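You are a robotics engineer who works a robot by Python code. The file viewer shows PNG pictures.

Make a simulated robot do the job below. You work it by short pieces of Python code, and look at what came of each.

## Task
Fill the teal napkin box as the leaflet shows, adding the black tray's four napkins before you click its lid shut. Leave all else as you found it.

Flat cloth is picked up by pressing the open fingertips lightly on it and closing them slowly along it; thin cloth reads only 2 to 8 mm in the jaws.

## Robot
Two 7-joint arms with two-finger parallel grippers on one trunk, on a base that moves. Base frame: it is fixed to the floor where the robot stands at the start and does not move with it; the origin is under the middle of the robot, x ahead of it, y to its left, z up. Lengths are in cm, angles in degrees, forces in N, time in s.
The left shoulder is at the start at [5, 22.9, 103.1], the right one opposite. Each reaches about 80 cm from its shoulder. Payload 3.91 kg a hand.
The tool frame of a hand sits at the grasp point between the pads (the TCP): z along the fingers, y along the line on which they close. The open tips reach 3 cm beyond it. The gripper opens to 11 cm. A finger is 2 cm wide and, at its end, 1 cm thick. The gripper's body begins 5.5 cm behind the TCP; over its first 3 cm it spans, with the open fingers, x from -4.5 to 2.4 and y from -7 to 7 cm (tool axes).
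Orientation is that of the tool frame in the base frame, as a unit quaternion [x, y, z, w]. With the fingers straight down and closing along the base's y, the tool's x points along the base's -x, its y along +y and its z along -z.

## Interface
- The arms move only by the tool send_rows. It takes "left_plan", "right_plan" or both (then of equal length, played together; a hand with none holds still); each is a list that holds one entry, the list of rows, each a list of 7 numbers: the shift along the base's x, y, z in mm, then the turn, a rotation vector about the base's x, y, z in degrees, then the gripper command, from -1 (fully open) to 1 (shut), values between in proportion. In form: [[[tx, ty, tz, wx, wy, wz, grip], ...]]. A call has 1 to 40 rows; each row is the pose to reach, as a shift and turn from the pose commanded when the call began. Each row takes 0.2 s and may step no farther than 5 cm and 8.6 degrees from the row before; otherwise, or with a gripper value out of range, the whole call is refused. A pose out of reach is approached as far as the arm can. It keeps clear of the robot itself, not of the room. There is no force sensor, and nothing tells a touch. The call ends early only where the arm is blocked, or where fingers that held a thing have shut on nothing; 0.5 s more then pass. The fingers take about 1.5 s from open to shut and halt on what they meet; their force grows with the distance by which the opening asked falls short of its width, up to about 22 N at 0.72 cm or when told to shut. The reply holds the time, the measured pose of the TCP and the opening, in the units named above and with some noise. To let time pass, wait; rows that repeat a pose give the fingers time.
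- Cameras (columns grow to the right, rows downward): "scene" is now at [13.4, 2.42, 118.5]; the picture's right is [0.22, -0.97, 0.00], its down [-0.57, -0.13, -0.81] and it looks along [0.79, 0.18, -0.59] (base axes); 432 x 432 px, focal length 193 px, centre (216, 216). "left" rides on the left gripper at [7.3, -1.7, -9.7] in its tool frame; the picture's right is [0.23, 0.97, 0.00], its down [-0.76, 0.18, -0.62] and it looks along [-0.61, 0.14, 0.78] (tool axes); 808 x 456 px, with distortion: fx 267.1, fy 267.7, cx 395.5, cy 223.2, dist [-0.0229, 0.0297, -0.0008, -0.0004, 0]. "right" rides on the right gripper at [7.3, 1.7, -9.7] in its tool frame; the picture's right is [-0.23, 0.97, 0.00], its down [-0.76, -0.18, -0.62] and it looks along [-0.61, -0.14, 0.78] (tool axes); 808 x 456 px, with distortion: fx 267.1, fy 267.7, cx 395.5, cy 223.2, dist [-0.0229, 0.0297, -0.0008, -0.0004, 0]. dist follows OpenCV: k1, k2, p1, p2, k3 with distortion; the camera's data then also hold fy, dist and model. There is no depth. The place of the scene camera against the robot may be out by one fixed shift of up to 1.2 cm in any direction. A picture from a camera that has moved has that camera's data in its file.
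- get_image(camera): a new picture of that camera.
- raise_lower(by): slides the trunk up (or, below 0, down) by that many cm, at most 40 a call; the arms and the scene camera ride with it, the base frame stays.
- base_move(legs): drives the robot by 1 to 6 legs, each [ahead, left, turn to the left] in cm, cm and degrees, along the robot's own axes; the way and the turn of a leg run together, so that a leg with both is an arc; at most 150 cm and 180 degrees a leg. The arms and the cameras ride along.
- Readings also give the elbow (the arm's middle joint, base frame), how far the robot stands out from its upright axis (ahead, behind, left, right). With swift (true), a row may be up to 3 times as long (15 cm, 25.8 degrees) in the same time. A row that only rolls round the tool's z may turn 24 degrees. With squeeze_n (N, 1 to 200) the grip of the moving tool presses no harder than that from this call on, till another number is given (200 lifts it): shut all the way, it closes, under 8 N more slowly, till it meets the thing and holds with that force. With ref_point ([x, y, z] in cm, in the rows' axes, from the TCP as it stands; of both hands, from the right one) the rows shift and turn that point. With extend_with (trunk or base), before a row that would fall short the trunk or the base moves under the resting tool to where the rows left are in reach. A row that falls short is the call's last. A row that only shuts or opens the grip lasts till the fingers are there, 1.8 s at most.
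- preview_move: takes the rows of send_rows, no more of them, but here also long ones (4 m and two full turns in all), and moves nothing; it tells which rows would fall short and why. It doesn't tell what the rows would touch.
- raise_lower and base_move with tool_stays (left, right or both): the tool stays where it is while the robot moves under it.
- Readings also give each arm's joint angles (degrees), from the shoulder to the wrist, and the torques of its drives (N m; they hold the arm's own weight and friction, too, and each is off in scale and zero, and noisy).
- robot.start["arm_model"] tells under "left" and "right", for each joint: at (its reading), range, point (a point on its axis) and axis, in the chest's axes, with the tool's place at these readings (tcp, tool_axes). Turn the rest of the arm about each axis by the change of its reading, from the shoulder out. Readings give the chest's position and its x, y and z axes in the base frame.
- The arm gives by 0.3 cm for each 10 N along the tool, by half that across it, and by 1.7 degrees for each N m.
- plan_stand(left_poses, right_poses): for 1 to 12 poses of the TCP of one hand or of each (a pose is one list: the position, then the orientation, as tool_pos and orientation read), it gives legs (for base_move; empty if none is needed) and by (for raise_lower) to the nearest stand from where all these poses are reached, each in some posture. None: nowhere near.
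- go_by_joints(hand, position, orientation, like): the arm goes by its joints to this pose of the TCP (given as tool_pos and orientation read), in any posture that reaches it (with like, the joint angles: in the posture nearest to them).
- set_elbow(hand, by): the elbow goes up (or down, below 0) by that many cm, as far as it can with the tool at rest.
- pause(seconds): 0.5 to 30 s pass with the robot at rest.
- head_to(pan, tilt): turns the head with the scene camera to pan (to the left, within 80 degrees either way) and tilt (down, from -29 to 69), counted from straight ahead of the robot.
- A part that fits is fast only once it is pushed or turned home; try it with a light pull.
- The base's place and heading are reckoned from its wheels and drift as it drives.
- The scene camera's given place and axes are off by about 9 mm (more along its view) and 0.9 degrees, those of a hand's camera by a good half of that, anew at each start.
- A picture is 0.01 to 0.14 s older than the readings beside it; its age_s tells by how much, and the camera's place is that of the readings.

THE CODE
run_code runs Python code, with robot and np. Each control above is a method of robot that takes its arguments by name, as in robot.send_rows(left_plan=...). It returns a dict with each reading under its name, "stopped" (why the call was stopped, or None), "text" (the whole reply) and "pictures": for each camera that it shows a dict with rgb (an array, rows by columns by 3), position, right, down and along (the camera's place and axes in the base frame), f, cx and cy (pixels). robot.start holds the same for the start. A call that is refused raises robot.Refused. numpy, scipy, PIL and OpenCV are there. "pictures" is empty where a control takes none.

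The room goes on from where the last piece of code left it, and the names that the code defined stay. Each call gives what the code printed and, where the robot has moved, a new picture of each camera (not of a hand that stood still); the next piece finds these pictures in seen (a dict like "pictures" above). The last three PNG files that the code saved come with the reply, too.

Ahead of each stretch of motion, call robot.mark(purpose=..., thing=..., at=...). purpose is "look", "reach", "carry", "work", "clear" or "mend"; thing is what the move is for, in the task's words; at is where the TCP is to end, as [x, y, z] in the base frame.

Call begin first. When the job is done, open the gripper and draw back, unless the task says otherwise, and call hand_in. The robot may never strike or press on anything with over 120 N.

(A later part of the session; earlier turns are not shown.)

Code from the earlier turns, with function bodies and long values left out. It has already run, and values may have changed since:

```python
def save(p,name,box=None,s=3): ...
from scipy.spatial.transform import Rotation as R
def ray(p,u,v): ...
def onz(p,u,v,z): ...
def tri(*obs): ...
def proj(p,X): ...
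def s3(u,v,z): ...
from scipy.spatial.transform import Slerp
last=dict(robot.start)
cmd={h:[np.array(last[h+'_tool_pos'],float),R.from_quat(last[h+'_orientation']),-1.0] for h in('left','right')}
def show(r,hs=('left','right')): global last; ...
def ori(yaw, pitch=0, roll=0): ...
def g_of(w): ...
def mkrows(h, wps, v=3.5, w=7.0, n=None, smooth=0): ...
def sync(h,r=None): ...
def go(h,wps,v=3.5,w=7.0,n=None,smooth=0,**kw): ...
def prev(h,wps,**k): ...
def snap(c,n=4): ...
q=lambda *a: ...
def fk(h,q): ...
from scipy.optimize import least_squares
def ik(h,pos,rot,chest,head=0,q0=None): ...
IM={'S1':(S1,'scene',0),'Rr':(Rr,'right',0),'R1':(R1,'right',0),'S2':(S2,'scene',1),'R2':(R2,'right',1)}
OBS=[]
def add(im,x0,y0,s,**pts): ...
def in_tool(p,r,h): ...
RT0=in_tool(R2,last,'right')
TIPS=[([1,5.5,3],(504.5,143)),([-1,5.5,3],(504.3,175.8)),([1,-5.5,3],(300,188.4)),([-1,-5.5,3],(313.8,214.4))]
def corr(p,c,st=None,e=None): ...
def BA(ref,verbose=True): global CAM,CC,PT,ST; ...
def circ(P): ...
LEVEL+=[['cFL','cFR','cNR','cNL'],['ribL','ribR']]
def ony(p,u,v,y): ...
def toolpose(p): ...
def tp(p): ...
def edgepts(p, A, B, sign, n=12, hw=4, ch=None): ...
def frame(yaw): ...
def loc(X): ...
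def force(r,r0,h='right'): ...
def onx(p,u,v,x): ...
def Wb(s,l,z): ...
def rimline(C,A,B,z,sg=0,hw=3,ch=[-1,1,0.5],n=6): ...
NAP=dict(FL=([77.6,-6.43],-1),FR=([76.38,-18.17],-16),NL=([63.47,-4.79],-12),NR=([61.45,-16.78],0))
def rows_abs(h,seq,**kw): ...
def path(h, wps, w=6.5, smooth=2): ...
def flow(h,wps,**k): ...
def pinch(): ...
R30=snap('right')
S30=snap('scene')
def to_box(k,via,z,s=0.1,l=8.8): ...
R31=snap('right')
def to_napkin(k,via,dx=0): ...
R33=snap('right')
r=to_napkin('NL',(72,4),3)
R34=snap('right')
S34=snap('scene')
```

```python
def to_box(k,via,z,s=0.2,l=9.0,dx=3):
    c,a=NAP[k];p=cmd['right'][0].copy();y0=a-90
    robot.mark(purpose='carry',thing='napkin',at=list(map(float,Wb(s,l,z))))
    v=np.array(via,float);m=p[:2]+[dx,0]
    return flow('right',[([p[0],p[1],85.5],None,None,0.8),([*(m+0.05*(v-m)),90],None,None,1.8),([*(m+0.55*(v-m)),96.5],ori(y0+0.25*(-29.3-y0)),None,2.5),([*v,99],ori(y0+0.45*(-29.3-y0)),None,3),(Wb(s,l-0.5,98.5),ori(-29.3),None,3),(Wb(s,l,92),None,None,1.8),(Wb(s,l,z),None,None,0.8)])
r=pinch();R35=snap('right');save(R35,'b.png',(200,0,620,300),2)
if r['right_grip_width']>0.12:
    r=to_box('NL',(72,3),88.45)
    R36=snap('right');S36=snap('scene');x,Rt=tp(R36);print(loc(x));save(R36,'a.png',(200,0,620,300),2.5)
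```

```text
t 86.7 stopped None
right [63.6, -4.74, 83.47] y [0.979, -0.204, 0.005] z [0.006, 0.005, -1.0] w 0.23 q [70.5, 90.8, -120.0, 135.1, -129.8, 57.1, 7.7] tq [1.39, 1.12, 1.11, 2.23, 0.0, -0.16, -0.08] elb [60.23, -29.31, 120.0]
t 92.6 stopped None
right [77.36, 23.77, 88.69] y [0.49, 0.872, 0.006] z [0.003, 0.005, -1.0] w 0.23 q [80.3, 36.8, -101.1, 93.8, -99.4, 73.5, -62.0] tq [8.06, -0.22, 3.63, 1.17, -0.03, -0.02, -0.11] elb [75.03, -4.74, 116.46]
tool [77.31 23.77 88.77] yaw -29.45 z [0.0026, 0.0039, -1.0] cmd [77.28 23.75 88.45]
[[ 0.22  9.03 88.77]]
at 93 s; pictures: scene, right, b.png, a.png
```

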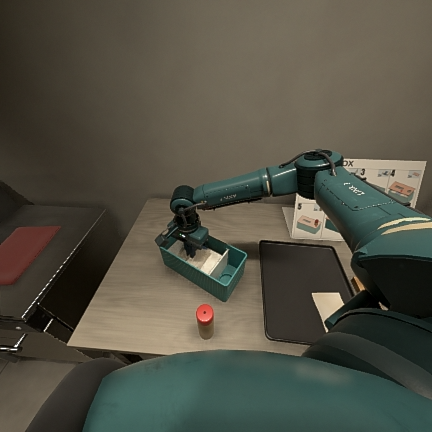

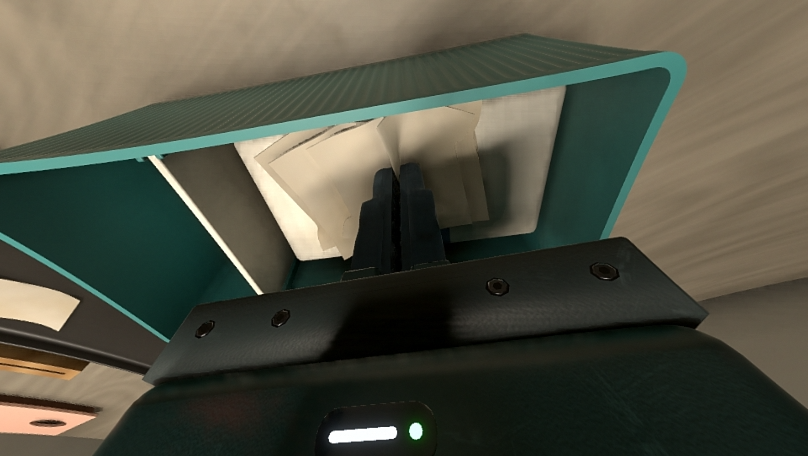

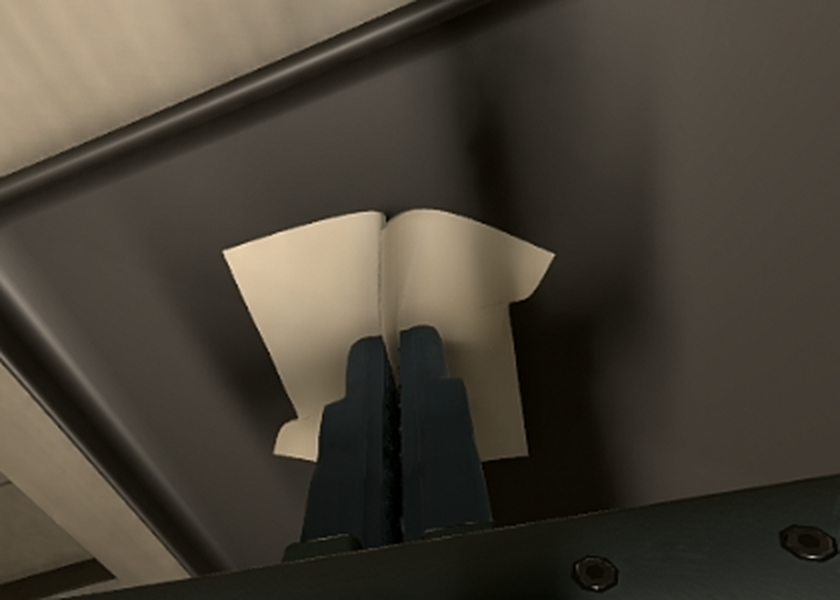

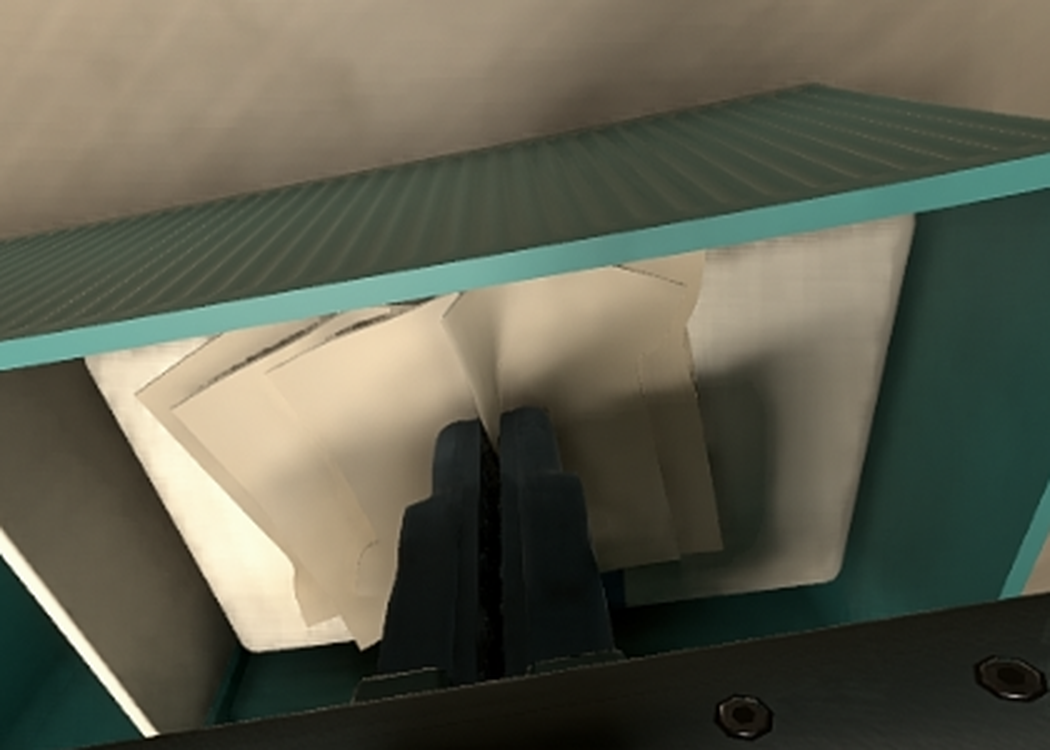

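```python
robot.mark(purpose='clear',thing='third napkin',at=list(map(float,Wb(0.2,9,95))))
r=go('right',[(None,None,g_of(5.7))]);R37=snap('right');save(R37,'a.png',(200,0,620,300),2.5)
r=to_napkin('NR',(70.5,-3),2)
R38=snap('right');S38=snap('scene');tp(R38);save(S38,'c.png',(140,200,360,350),6)
```

```text
t 93.5 stopped None
right [77.39, 23.77, 88.72] y [0.491, 0.871, 0.009] z [0.006, 0.007, -1.0] w 5.62 q [80.4, 36.9, -101.1, 93.9, -99.5, 73.5, -62.0] tq [7.97, -0.64, 3.45, 0.69, 0.18, 0.14, -0.08] elb [75.03, -4.74, 116.46]
t 99.3 stopped None
right [61.52, -16.94, 83.45] y [1.0, 0.003, -0.001] z [-0.001, 0.001, -1.0] w 4.96 q [77.7, 117.5, -129.0, 130.3, -123.1, 49.8, -37.5] tq [-0.46, 0.6, 1.47, 2.66, 0.05, -0.29, 0.01] elb [46.79, -33.57, 122.75]
tool [ 61.44 -16.89  83.57] yaw -89.97 z [0.0005, 0.0005, -1.0] cmd [ 61.35 -16.98  83.15]
at 99 s; pictures: scene, right, a.png, c.png
```

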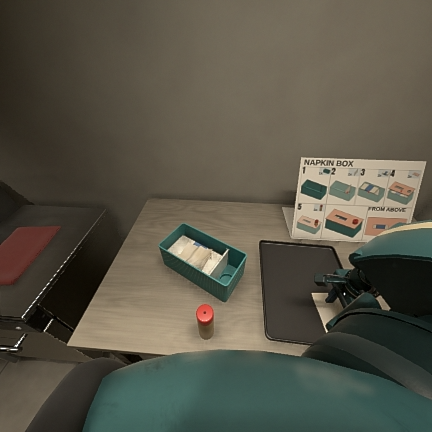

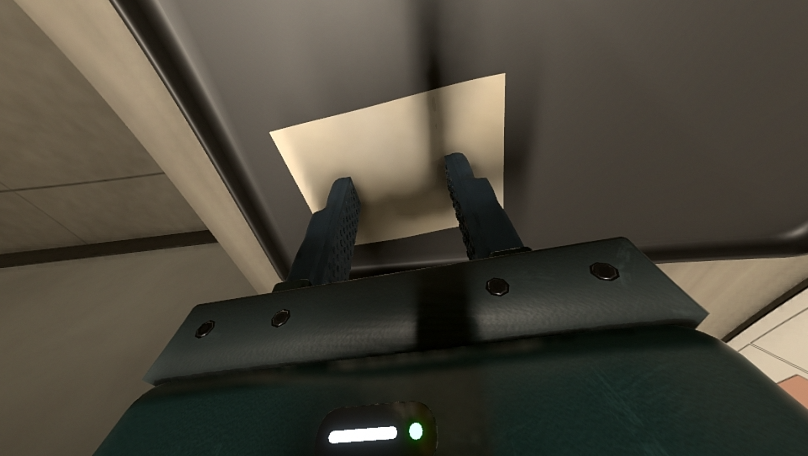

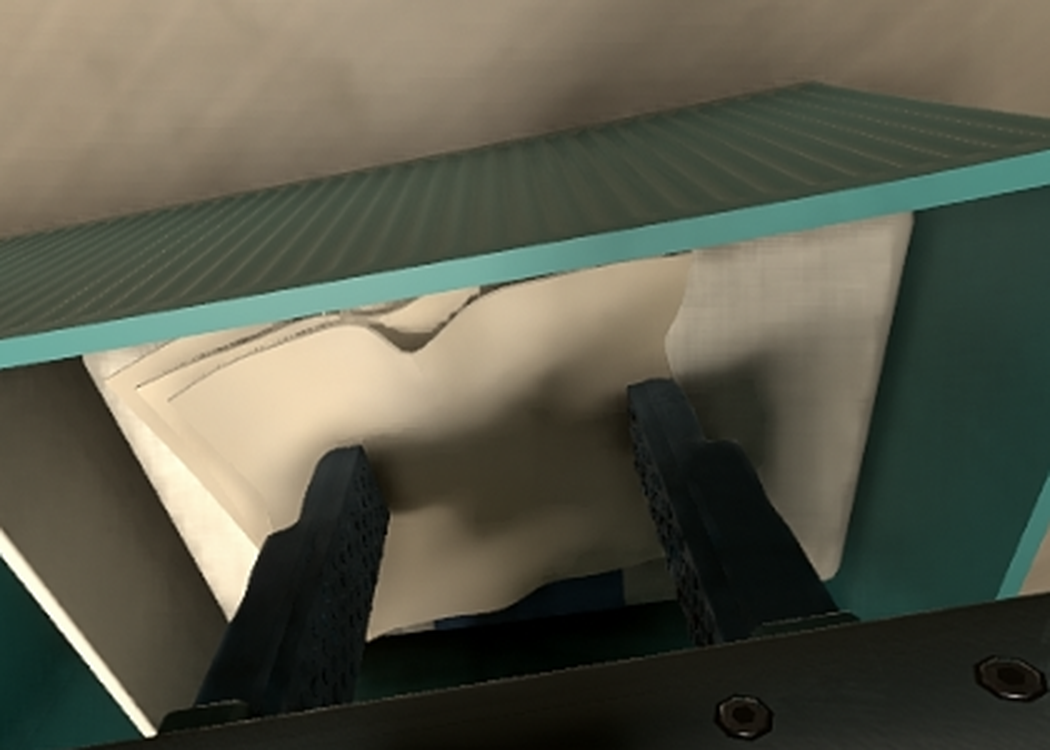

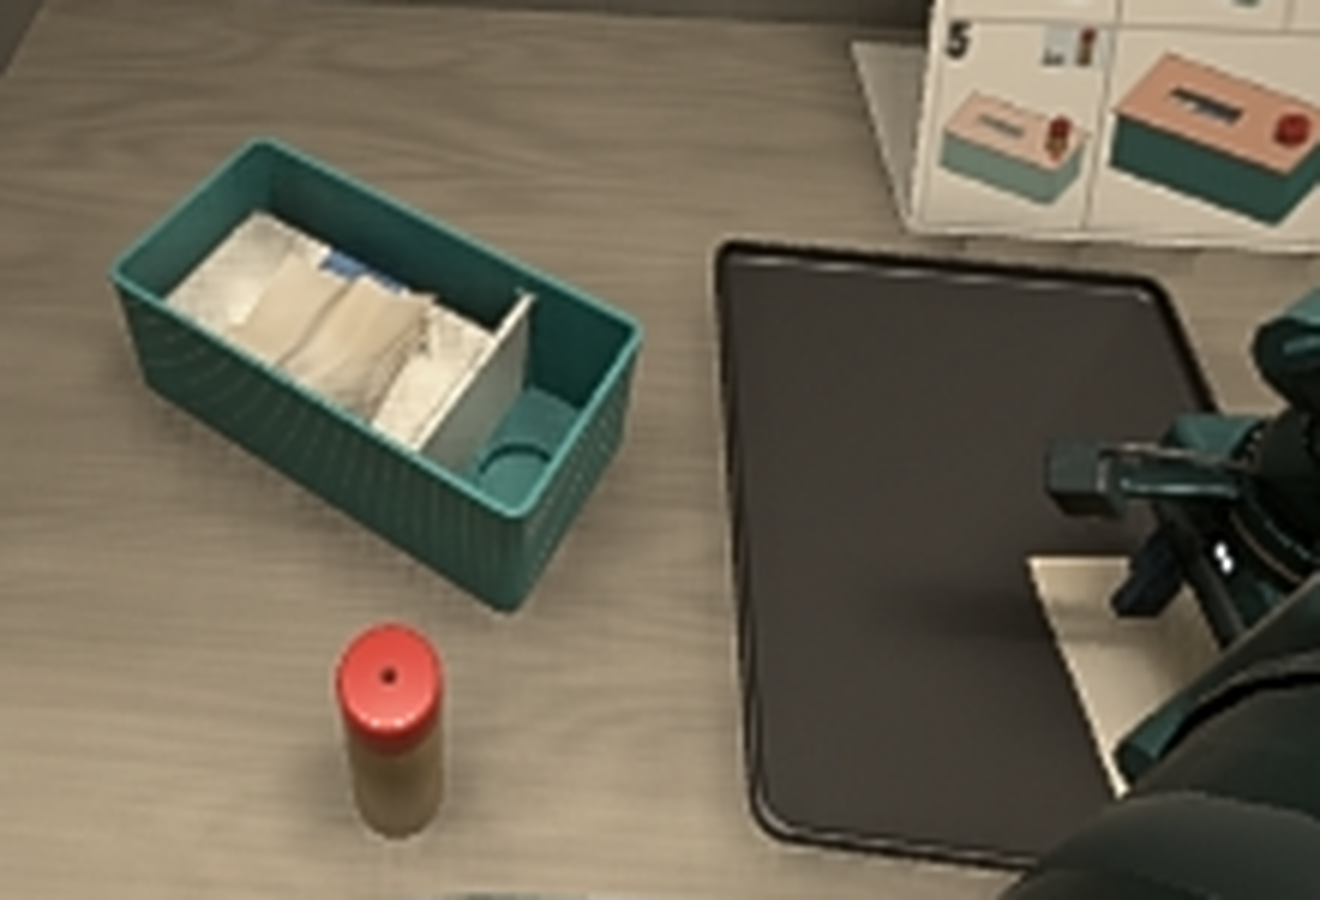

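```python
r=pinch();R39=snap('right');save(R39,'b.png',(200,0,620,300),2)
if r['right_grip_width']>0.12:
    r=to_box('NR',(72,0),88.6,s=0.1,l=9.2,dx=2)
    R40=snap('right');S40=snap('scene');x,Rt=tp(R40);print(loc(x));save(R40,'a.png',(200,0,620,300),2.5)
```

```text
t 102.2 stopped None
right [61.48, -16.69, 83.5] y [1.0, -0.0, 0.003] z [0.003, 0.003, -1.0] w 0.24 q [77.7, 117.5, -129.1, 130.4, -123.4, 49.7, -37.2] tq [-1.0, 0.42, 1.6, 1.6, 0.03, -0.03, -0.09] elb [46.79, -33.57, 122.75]
t 108.7 stopped None
right [77.49, 24.1, 88.76] y [0.488, 0.873, 0.003] z [0.004, 0.001, -1.0] w 0.24 q [77.9, 36.6, -97.3, 93.1, -101.0, 76.2, -62.9] tq [8.5, -0.87, 3.77, 0.62, -0.02, -0.11, -0.06] elb [74.31, -4.94, 115.48]
tool [77.38 24.23 88.73] yaw -29.14 z [0.004, 0.0001, -1.0] cmd [77.29 23.97 88.6 ]
[[ 0.06  9.47 88.73]]
at 109 s; pictures: scene, right, b.png, a.png
```

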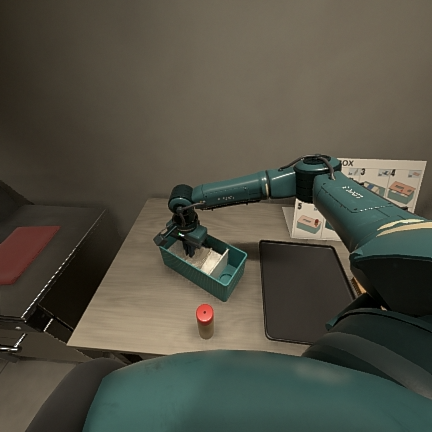

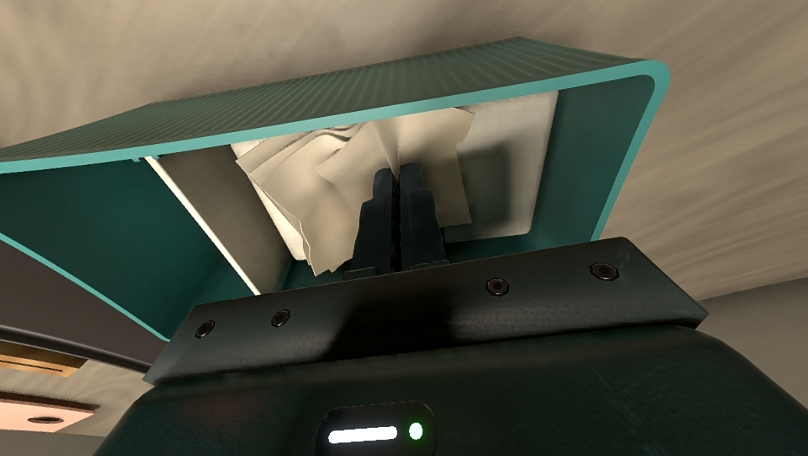

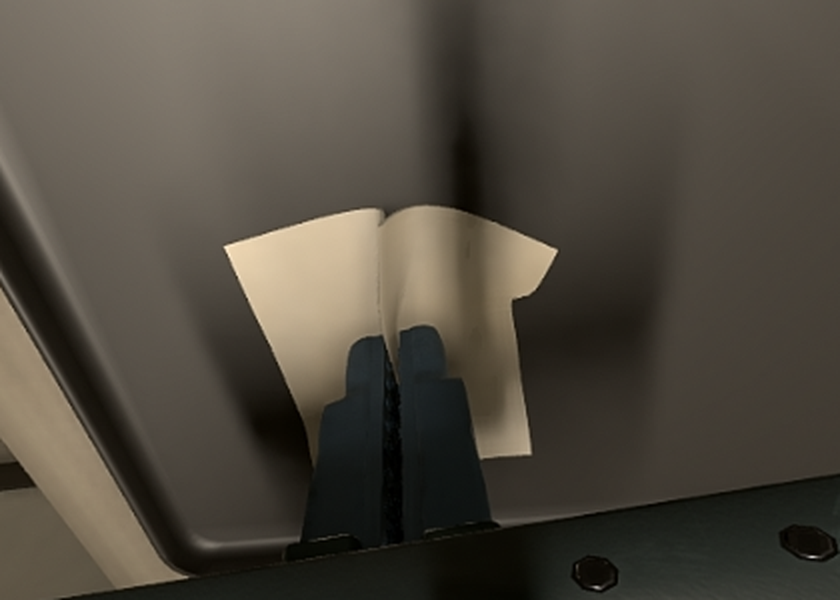

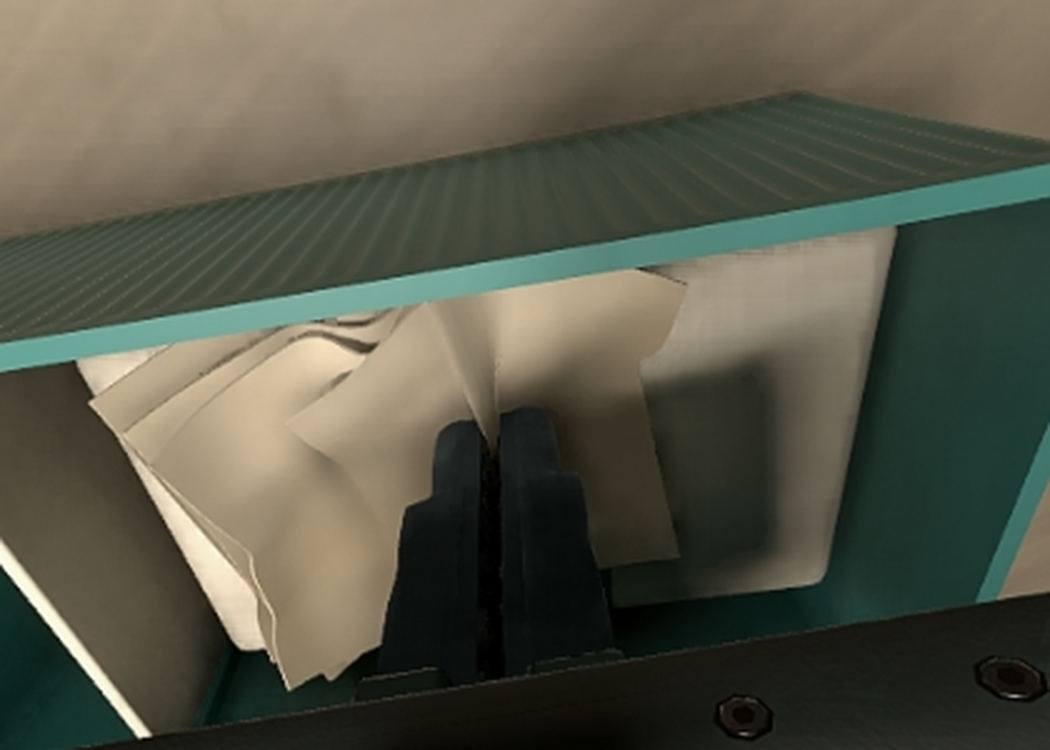

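```python
robot.mark(purpose='clear',thing='fourth napkin',at=list(map(float,Wb(0.1,11,95))))
r=rows_abs('right',[(Wb(0.1,9.2+0.4*i,88.6),None,g_of(0.25+1.0*i)) for i in range(1,6)])
R41=snap('right');save(R41,'a.png',(200,0,620,300),2.5)
p=cmd['right'][0]
robot.mark(purpose='reach',thing='lid',at=[68.6,-53.7,83.3])
r=flow('right',[(p+[0,0,2],None,None,1.0),([p[0],p[1],95.5],None,None,2.2),([77,14,97.5],ori(-40),None,3.2),([69.4,-47,97],ori(-95),g_of(7.6),4.0),([68.6,-53.7,96],ori(-100.3),None,2.3)])
R42=snap('right');S42=snap('scene');tp(R42);save(S42,'c.png',(150,210,260,310),11);save(R42,'b.png',s=2)
```

```text
t 109.9 stopped None
right [78.35, 25.75, 88.75] y [0.488, 0.873, 0.002] z [0.006, -0.002, -1.0] w 5.24 q [77.9, 33.3, -96.8, 88.5, -100.2, 76.6, -64.5] tq [9.01, -0.95, 4.38, 1.0, 0.05, -0.28, -0.07] elb [74.62, -2.77, 115.09]
t 116.0 stopped None
right [68.7, -53.5, 95.98] y [0.984, -0.178, 0.0] z [0.0, 0.0, -1.0] w 7.64 q [89.6, 117.6, -105.1, 50.8, -80.0, 78.2, -118.2] tq [-1.7, -1.06, 3.11, -1.46, 0.18, 0.07, -0.07] elb [47.22, -33.73, 120.48]
tool [ 68.9  -53.48  95.91] yaw -100.37 z [-0.0023, -0.0009, -1.0] cmd [ 68.6 -53.7  96. ]
at 116 s; pictures: scene, right, a.png, c.png, b.png
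```

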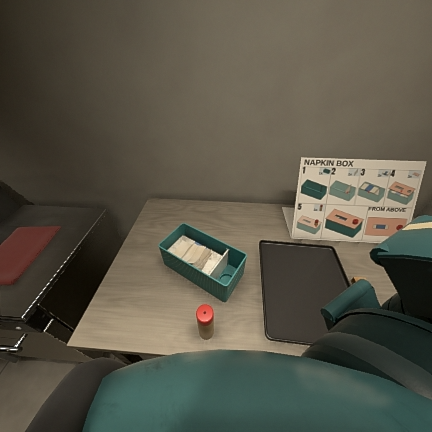

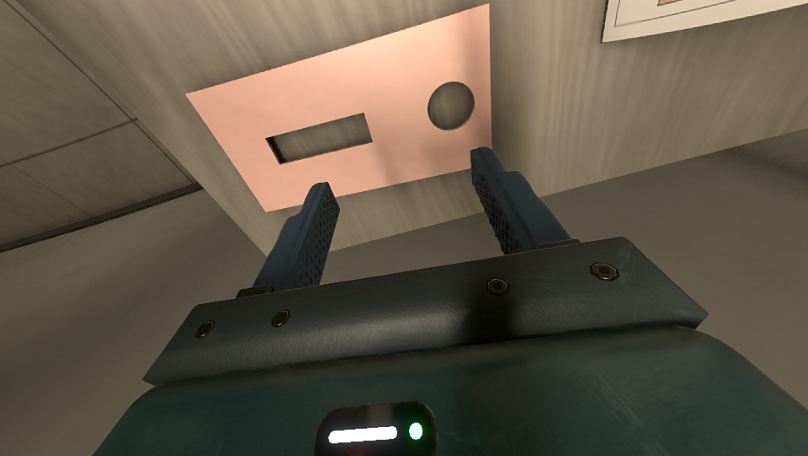

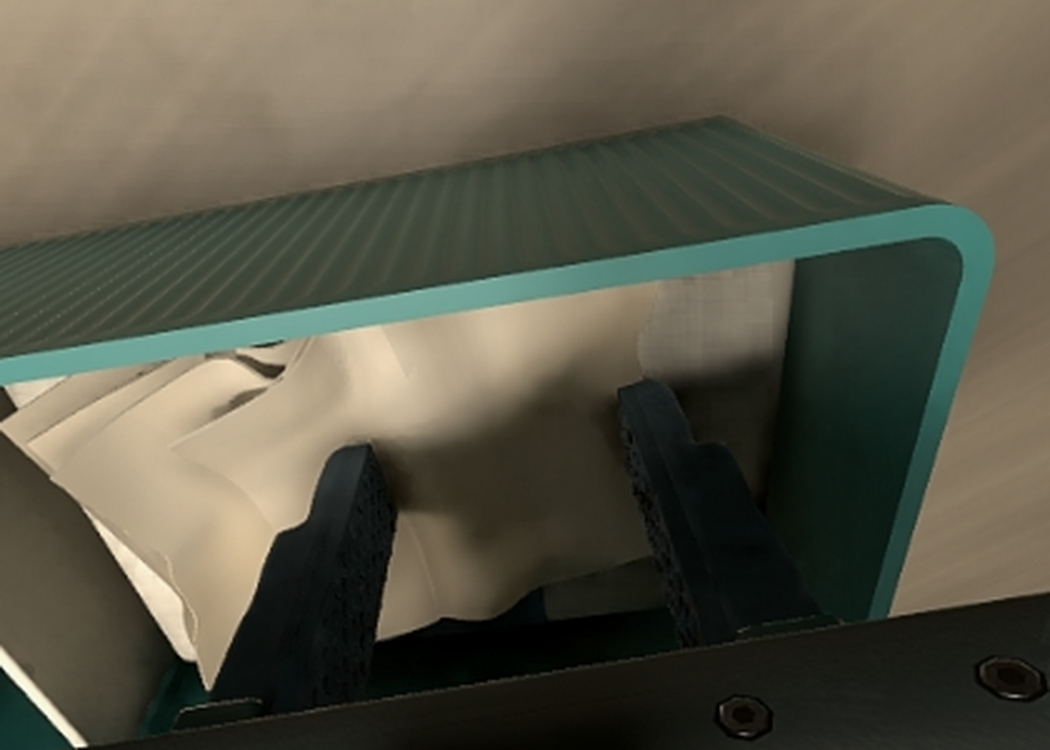

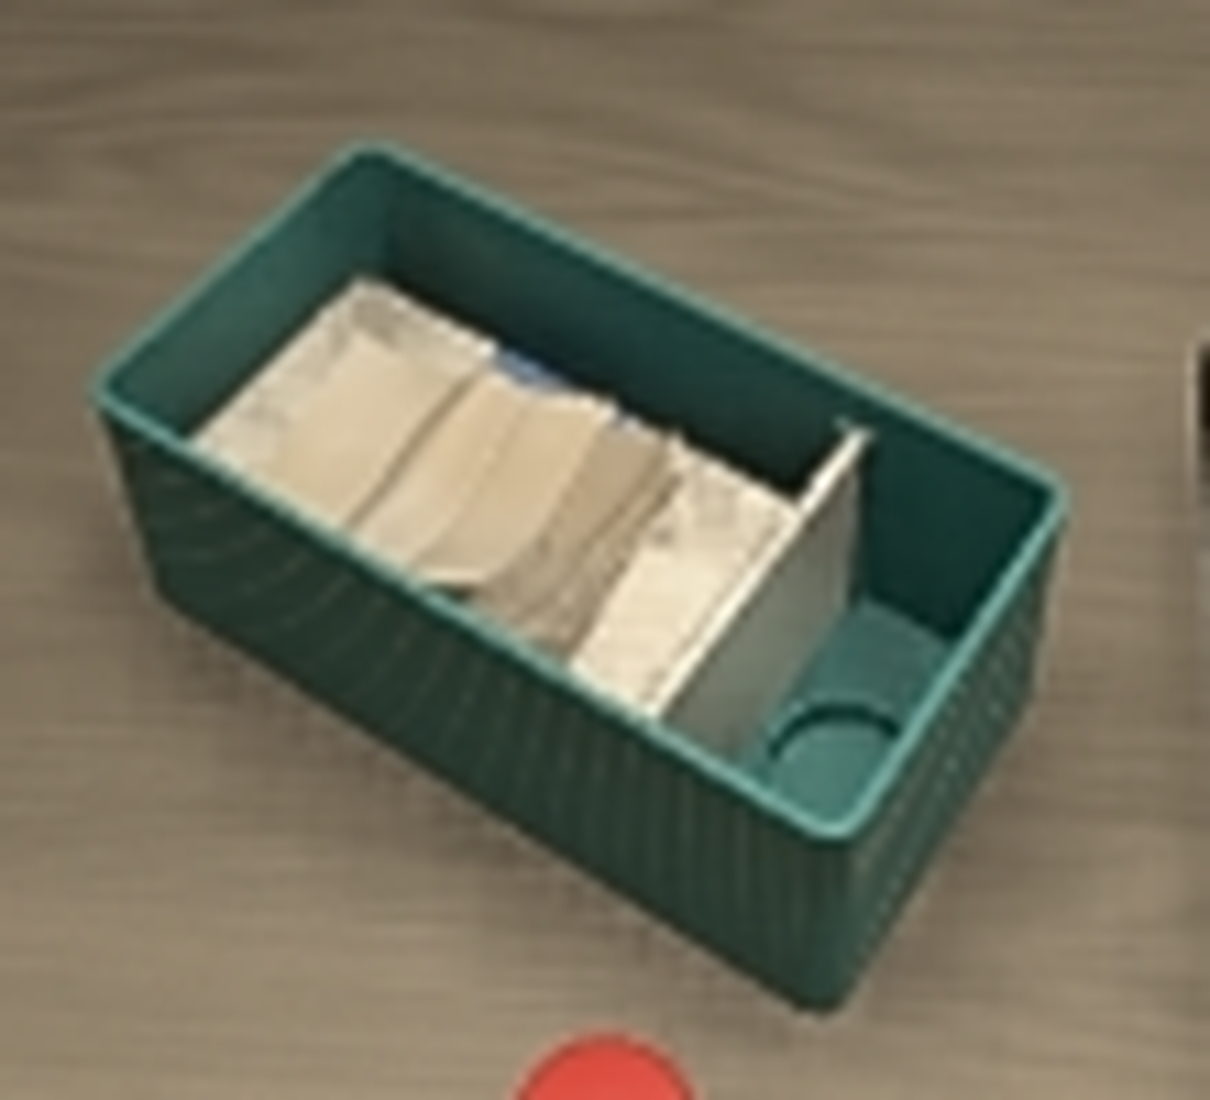

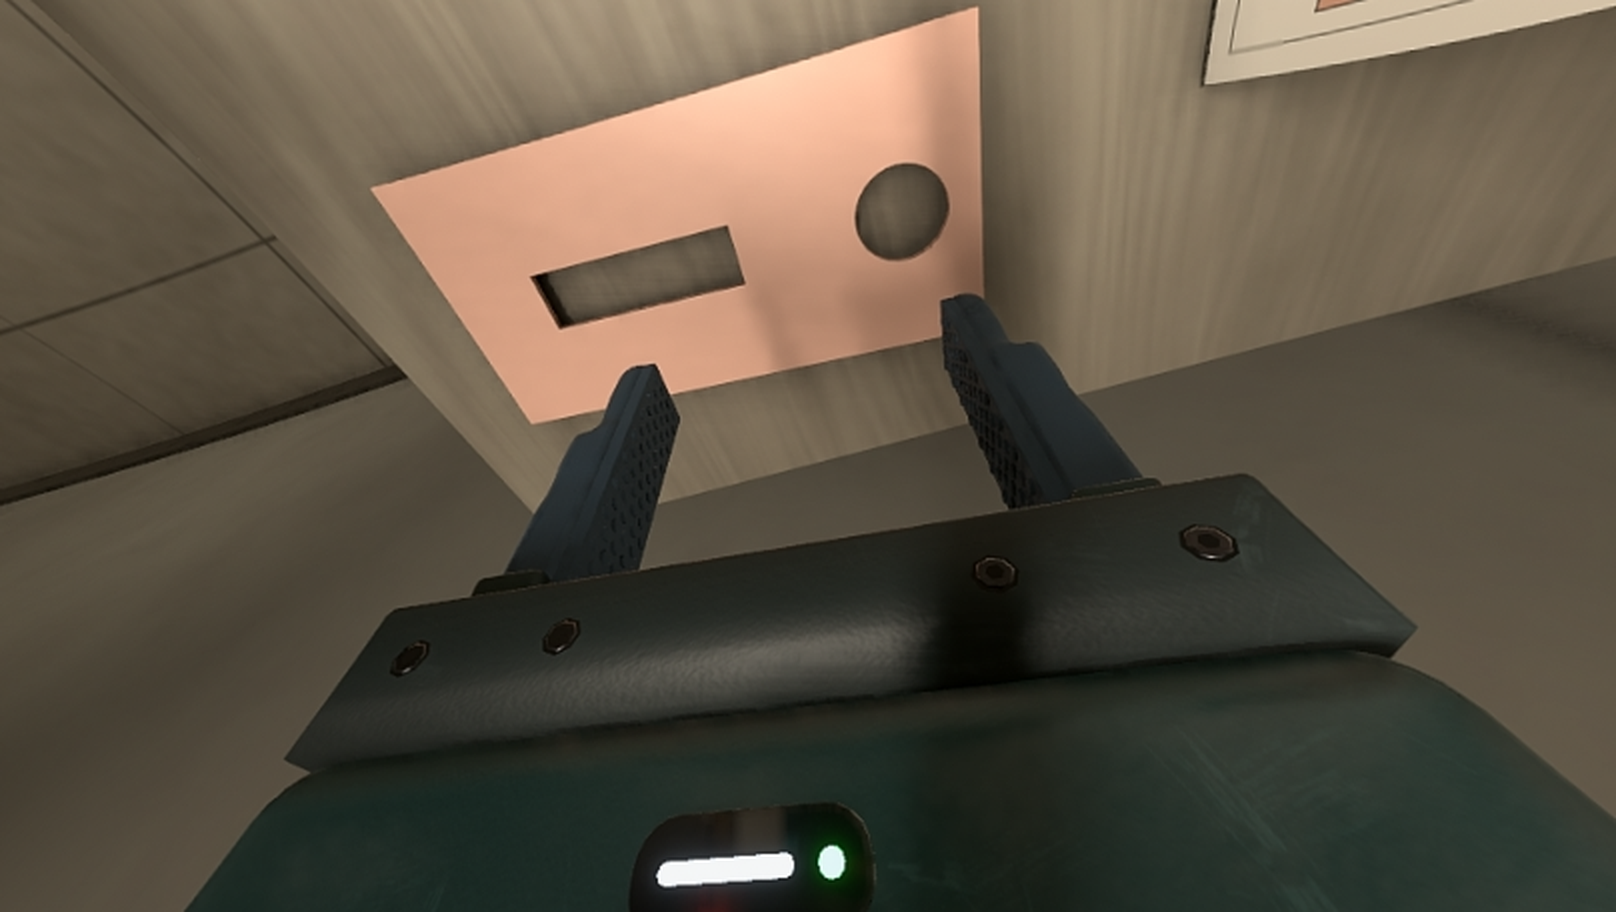

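```python
IM['R42']=(R42,'right',2)
add('R42',0,0,2,lidnl=(370.5,188),lidfl=(979,6.5),lidnr=(530,424.5),slnl=(529,277),slfl=(727.5,225),slfr=(745.5,284),slnr=(560,329.5))
LEVEL[0].append('lidfr')
BA(2,False)
for k in LEVEL[0]: print(k,PT[k])
C=CAM['R42'];zl=np.mean([PT[k][2] for k in LEVEL[0]])
hc,hr=circ(np.array([onz(C,u/2,v/2,zl) for u,v in[(854.5,217),(872,177),(908,162.5),(940,178),(949.5,207),(933,244),(894,261.5),(865,248)]]));print('hole',hc,hr)
se=(PT['slfl']+PT['slfr'])[:2]/2;d=(PT['lidfl']-PT['lidnl'])[:2];print('len',np.linalg.norm(d),'wid',np.linalg.norm(PT['lidnl']-PT['lidnr']),'yaw',np.degrees(np.arctan2(d[1],d[0])));d/=np.linalg.norm(d)
he=hc-d*np.sqrt(hr**2-1);G=(se+he)/2;print('grasp',G,np.linalg.norm(he-se))
print('napkin corner',tri((corr(R41,CC['right']),200+206/2.5,690/2.5),(corr(S42,CC['scene']),150+680/11,210+435/11)),tri((corr(R41,CC['right']),200+170/2.5,446/2.5),(corr(S42,CC['scene']),150+478/11,210+585/11)))
prev('right',[([G[0],G[1],83.2],None,None)])
print(ik('right',[G[0],G[1],83.2],ori(-100.3),np.array(last['chest position']),29.6))
```

```text
cam {'scene': array([-0.07,  0.07, -1.67, -0.25,  0.06, -0.04]), 'right': array([-0.25,  0.16,  0.1 ,  0.13, -0.3 ,  0.37]), 'left': array([ 0., -0., -0.,  0., -0.,  0.])} stands {0: array([-0.49,  0.04,  0.25]), 1: array([-0.09,  0.04,  0.58])}
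S1 rms 0.38 [-0.03 -0.03  0.    0.04 -0.07 -0.03] []
Rr rms 0.49 [-0.03 -0.01  0.    0.03 -0.01  0.01] []
R1 rms 0.46 [-0.01 -0.01  0.02  0.03 -0.02  0.01] []
S2 rms 0.44 [ 0.05  0.04 -0.01 -0.02  0.06  0.  ] []
R2 rms 0.34 [-0.08 -0.01 -0.06  0.02 -0.06  0.02] []
R3 rms 0.22 [ 0.06  0.07 -0.01 -0.04  0.01  0.07] []
R5 rms 0.28 [ 0.05  0.04  0.02 -0.05  0.12 -0.01] []
S6 rms 0.33 [-0.02 -0.01 -0.   -0.02  0.    0.03] []
R6 rms 0.25 [-0.03 -0.02  0.03  0.02 -0.03 -0.04] []
R7 rms 0.47 [-0.05  0.03 -0.03 -0.03 -0.01 -0.07] []
R16 rms 0.28 [-0.01 -0.03  0.02  0.01  0.   -0.  ] []
R10 rms 0.22 [ 0.03 -0.01  0.03 -0.03 -0.02  0.03] []
R42 rms 0.29 [-0.01 -0.03  0.    0.04  0.   -0.01] []
tips [ 1.37 -1.36  1.02  1.13  0.02 -1.22  1.29  1.11]
lidnr [ 50.55 -57.09  80.92]
lidnl [ 52.81 -44.53  80.9 ]
lidfl [ 77.82 -49.05  80.9 ]
slnr [ 55.92 -53.03  80.91]
slnl [ 56.39 -50.24  80.93]
slfl [ 66.03 -51.99  80.91]
slfr [ 65.59 -54.74  80.85]
lidfr [ 75.58 -61.67  80.9 ]
hole [ 73.29 -54.69] 2.069167286039873
len 25.410801805144096 wid 12.762685389982082 yaw -10.236198782628
grasp [ 68.65 -53.87] 5.784055276796926
napkin corner (array([77.39, 17.14, 88.23]), [0.2, 0.2]) (array([73.06, 22.42, 87.92]), [0.16, 0.16])
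every row is in reach
(array([ 136.57,  118.68, -128.37,   32.26, -104.85,   75.17, -127.31]), np.float64(0.0011792672876457025), array([ 50.61, -31.23, 110.37]))
at 116 s; pictures: scene
```

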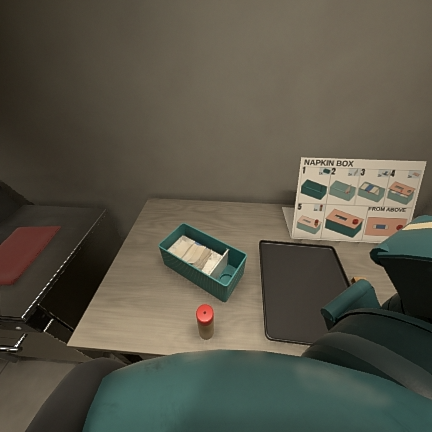

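```python
r=flow('right',[([68.5,-53.9,94.5],ori(-100.2),None,1.2),([68.45,-54.07,87],None,None,2),([68.45,-54.07,84.8],None,None,1)])
R43=snap('right');x,Rt=tp(R43);save(R43,'b.png',s=2)
```

```text
t 118.0 stopped None
right [68.55, -54.03, 84.99] y [0.984, -0.178, 0.0] z [0.0, 0.0, -1.0] w 7.64 q [119.8, 113.3, -138.6, 34.3, -79.1, 69.0, -126.4] tq [-1.94, -7.13, 2.3, -1.43, 0.09, -0.01, -0.04] elb [50.78, -32.05, 114.61]
tool [ 68.5  -53.98  85.06] yaw -100.27 z [-0.0012, 0.0016, -1.0] cmd [ 68.45 -54.07  84.8 ]
at 118 s; pictures: scene, right, b.png
```

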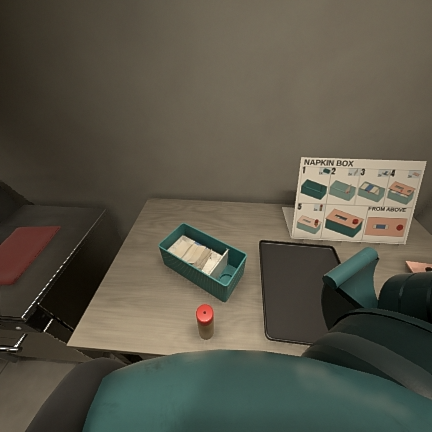

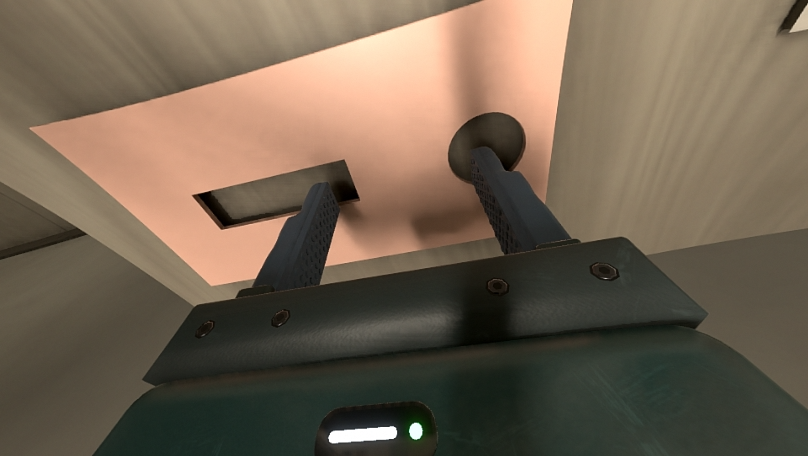

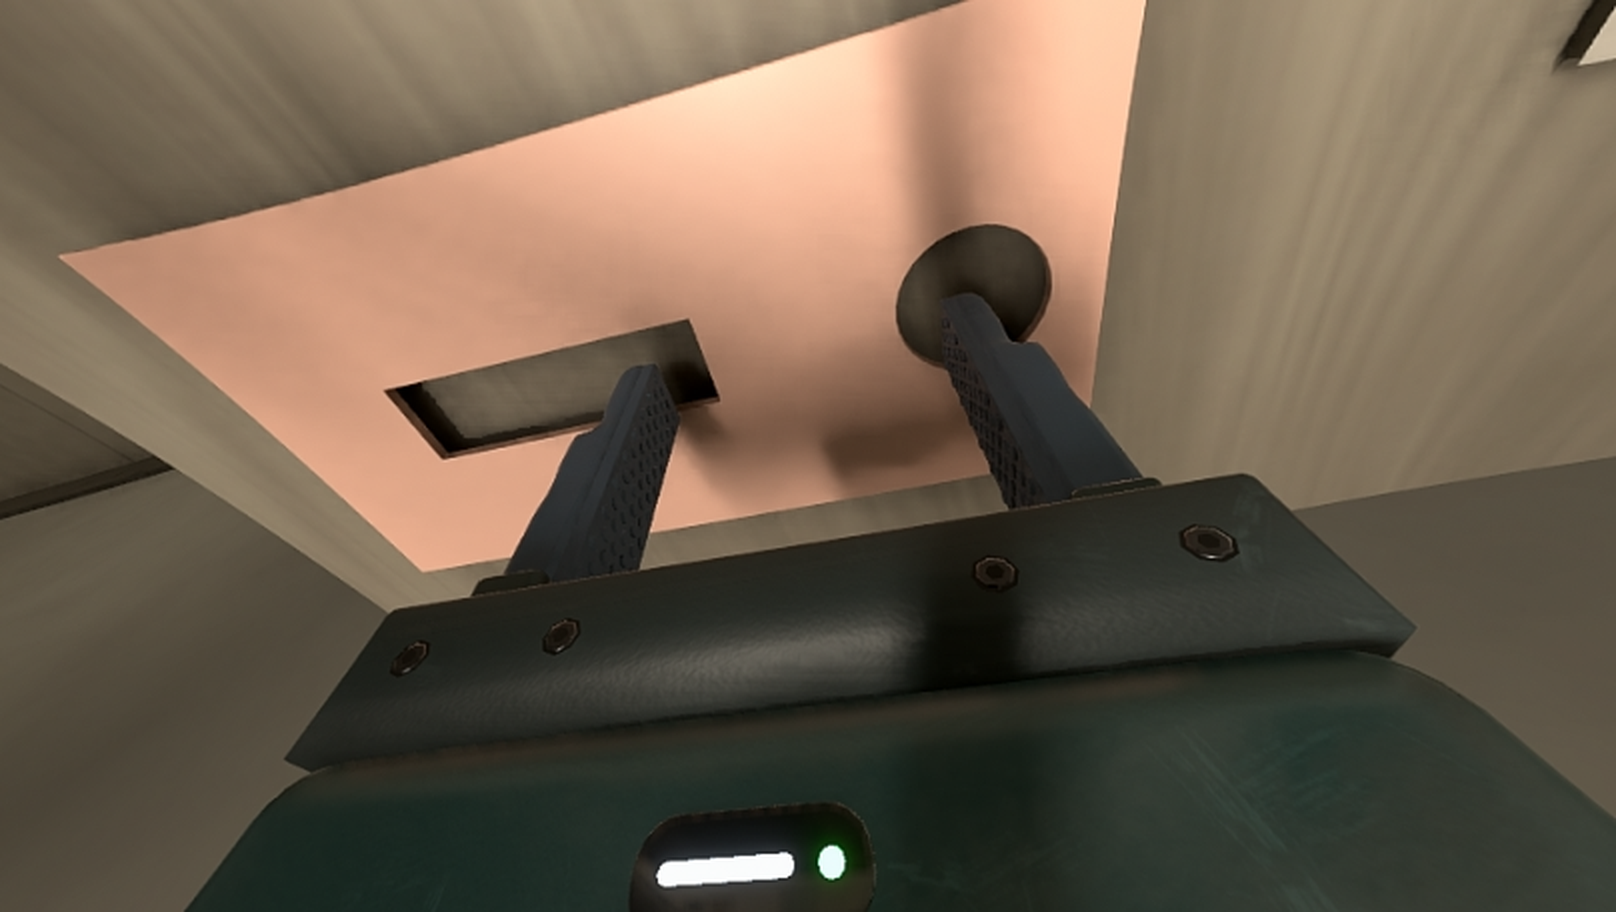

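```python
IM['R43']=(R43,'right',2)
add('R43',0,0,2,lidnl=(57,256),lidnr=(422,573),slnl=(383,390),slfl=(690,319),slfr=(720,402),slnr=(444,459.5))
TIPS+=[([1,3.82,3],(941/2,299/2)),([1,-3.82,3],(655/2,365/2)),([-1,-3.82,3],(680/2,418/2))]
BA(2,False)
lc=np.mean([PT[k] for k in('lidnl','lidnr','lidfl','lidfr')],0);a,b=frame(-10.25)
LM={k:np.array([(PT[k]-lc)@a,(PT[k]-lc)@b,0]) for k in LEVEL[0]};print(LM,lc)
RT=corr(RT0,CC['right'])
def lidpose(obs):
    R0=R.from_matrix(np.array([[0,1,0],[1,0,0],[0,0,-1]]).T)
    P=np.array([LM[k] for k in obs]);U=np.array(list(obs.values()))
    s=least_squares(lambda x:(proj(RT,(R.from_rotvec(x[3:])*R0).apply(P)+x[:3])-U).ravel(),[0,-4.5,3,0,0,0]);print('lid in tool',s.x[:3],np.degrees(s.x[3:]),'res',abs(s.fun).max());return s.x[:3],R.from_rotvec(s.x[3:])*R0
lidpose({o[1]:o[2:] for o in OBS if o[0]=='R43'})
```

```text
cam {'scene': array([-0.1 ,  0.07, -1.67, -0.25,  0.09, -0.05]), 'right': array([-0.22,  0.15,  0.1 ,  0.12, -0.34,  0.38]), 'left': array([-0.,  0., -0., -0., -0.,  0.])} stands {0: array([-0.49,  0.04,  0.27]), 1: array([-0.11,  0.02,  0.59])}
S1 rms 0.38 [-0.03 -0.02  0.    0.04 -0.06 -0.03] []
Rr rms 0.49 [-0.03 -0.   -0.    0.03 -0.02  0.01] []
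R1 rms 0.44 [ 0.   -0.01  0.01  0.03 -0.02  0.01] []
S2 rms 0.44 [ 0.05  0.04 -0.01 -0.01  0.06  0.  ] []
R2 rms 0.33 [-0.08 -0.   -0.07  0.01 -0.06  0.02] []
R3 rms 0.25 [ 0.06  0.09 -0.03 -0.04 -0.    0.07] []
R5 rms 0.28 [ 0.05  0.05  0.   -0.05  0.11 -0.01] []
S6 rms 0.34 [-0.02 -0.01 -0.   -0.03  0.    0.03] []
R6 rms 0.25 [-0.04 -0.01  0.02  0.02 -0.03 -0.05] []
R7 rms 0.49 [-0.05  0.03 -0.03 -0.03 -0.02 -0.09] []
R16 rms 0.28 [-0.01 -0.03  0.02  0.01  0.   -0.  ] []
R10 rms 0.22 [ 0.03 -0.01  0.03 -0.03 -0.03  0.03] []
R42 rms 0.31 [-0.05 -0.02 -0.03  0.04 -0.03 -0.03] []
R43 rms 0.47 [ 0.03 -0.07  0.11  0.02  0.05  0.06] []
tips [ 1.03 -1.22  0.73  1.28 -0.32 -1.03  1.    1.28  0.5  -0.1   0.62 -1.47
  1.3   1.29]
{'lidnr': array([-12.7 ,  -6.37,   0.  ]), 'lidnl': array([-12.7,   6.4,   0. ]), 'lidfl': array([12.68,  6.39,  0.  ]), 'slnr': array([-8.14, -1.41,  0.  ]), 'slnl': array([-8.17,  1.42,  0.  ]), 'slfl': array([1.63, 1.4 , 0.  ]), 'slfr': array([ 1.64, -1.37,  0.  ]), 'lidfr': array([12.72, -6.42,  0.  ])} [ 64.17 -53.05  80.97]
lid in tool [ 0.16 -4.46  3.98] [ 0.16 -0.08 -0.07] res 0.4867546474585538
at 118 s; pictures: none, as the robot has not moved
```

```python
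r0=r;p=cmd['right'][0]+[0.05,0.15,0]
r=rows_abs('right',[(p+[0,0,-dz],None,None) for dz in(0.4,0.9,1.4,1.75)]);force(r,r0)
R44=snap('right');x,Rt=tp(R44)
if x[2]<83.6:
    r=go('right',[(None,None,1)]);R45=snap('right');tp(R45)
    if 5.2<r['right_grip_width']<6.2:
        robot.mark(purpose='carry',thing='lid',at=list(map(float,Wb(-0.2,1.4,92.3))))
        p=cmd['right'][0]
        r=flow('right',[(p+[0,0,1.2],None,None,0.5),(p+[0,0.3,4],None,None,1.0)])
R46=snap('right');x,Rt=tp(R46);save(R46,'b.png',s=2)
```

```text
t 119.3 stopped None
right [68.7, -53.71, 82.98] y [0.984, -0.179, -0.001] z [-0.002, -0.001, -1.0] w 7.64 q [130.9, 115.0, -139.8, 30.9, -88.6, 70.3, -127.4] tq [-1.27, -8.38, 1.95, -0.68, 0.1, -0.21, -0.09] elb [51.19, -31.7, 112.25]
force by hand [ 1.87  0.29 -0.  ]
tool [ 68.62 -53.76  83.18] yaw -100.27 z [-0.0021, 0.0006, -1.0] cmd [ 68.5  -53.92  83.05]
t 120.4 stopped None
right [68.65, -53.73, 83.05] y [0.984, -0.179, -0.001] z [-0.002, -0.001, -1.0] w 5.49 q [131.3, 114.9, -140.1, 30.6, -88.6, 70.3, -127.5] tq [-1.03, -8.94, 1.96, -0.58, 0.12, 0.11, -0.11] elb [51.15, -31.43, 112.25]
tool [ 68.64 -53.75  83.17] yaw -100.31 z [-0.0015, -0.0007, -1.0] cmd [ 68.5  -53.92  83.05]
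t 122.1 stopped None
right [68.67, -53.5, 87.26] y [0.984, -0.179, 0.0] z [0.0, 0.0, -1.0] w 5.49 q [118.1, 117.4, -124.1, 41.7, -92.1, 74.9, -121.9] tq [-1.66, -6.96, 2.56, -0.36, 0.11, -0.05, -0.08] elb [48.67, -32.4, 114.05]
tool [ 68.62 -53.59  87.2 ] yaw -100.34 z [-0.0002, -0.0006, -1.0] cmd [ 68.5  -53.62  87.05]
at 122 s; pictures: scene, right, b.png
```

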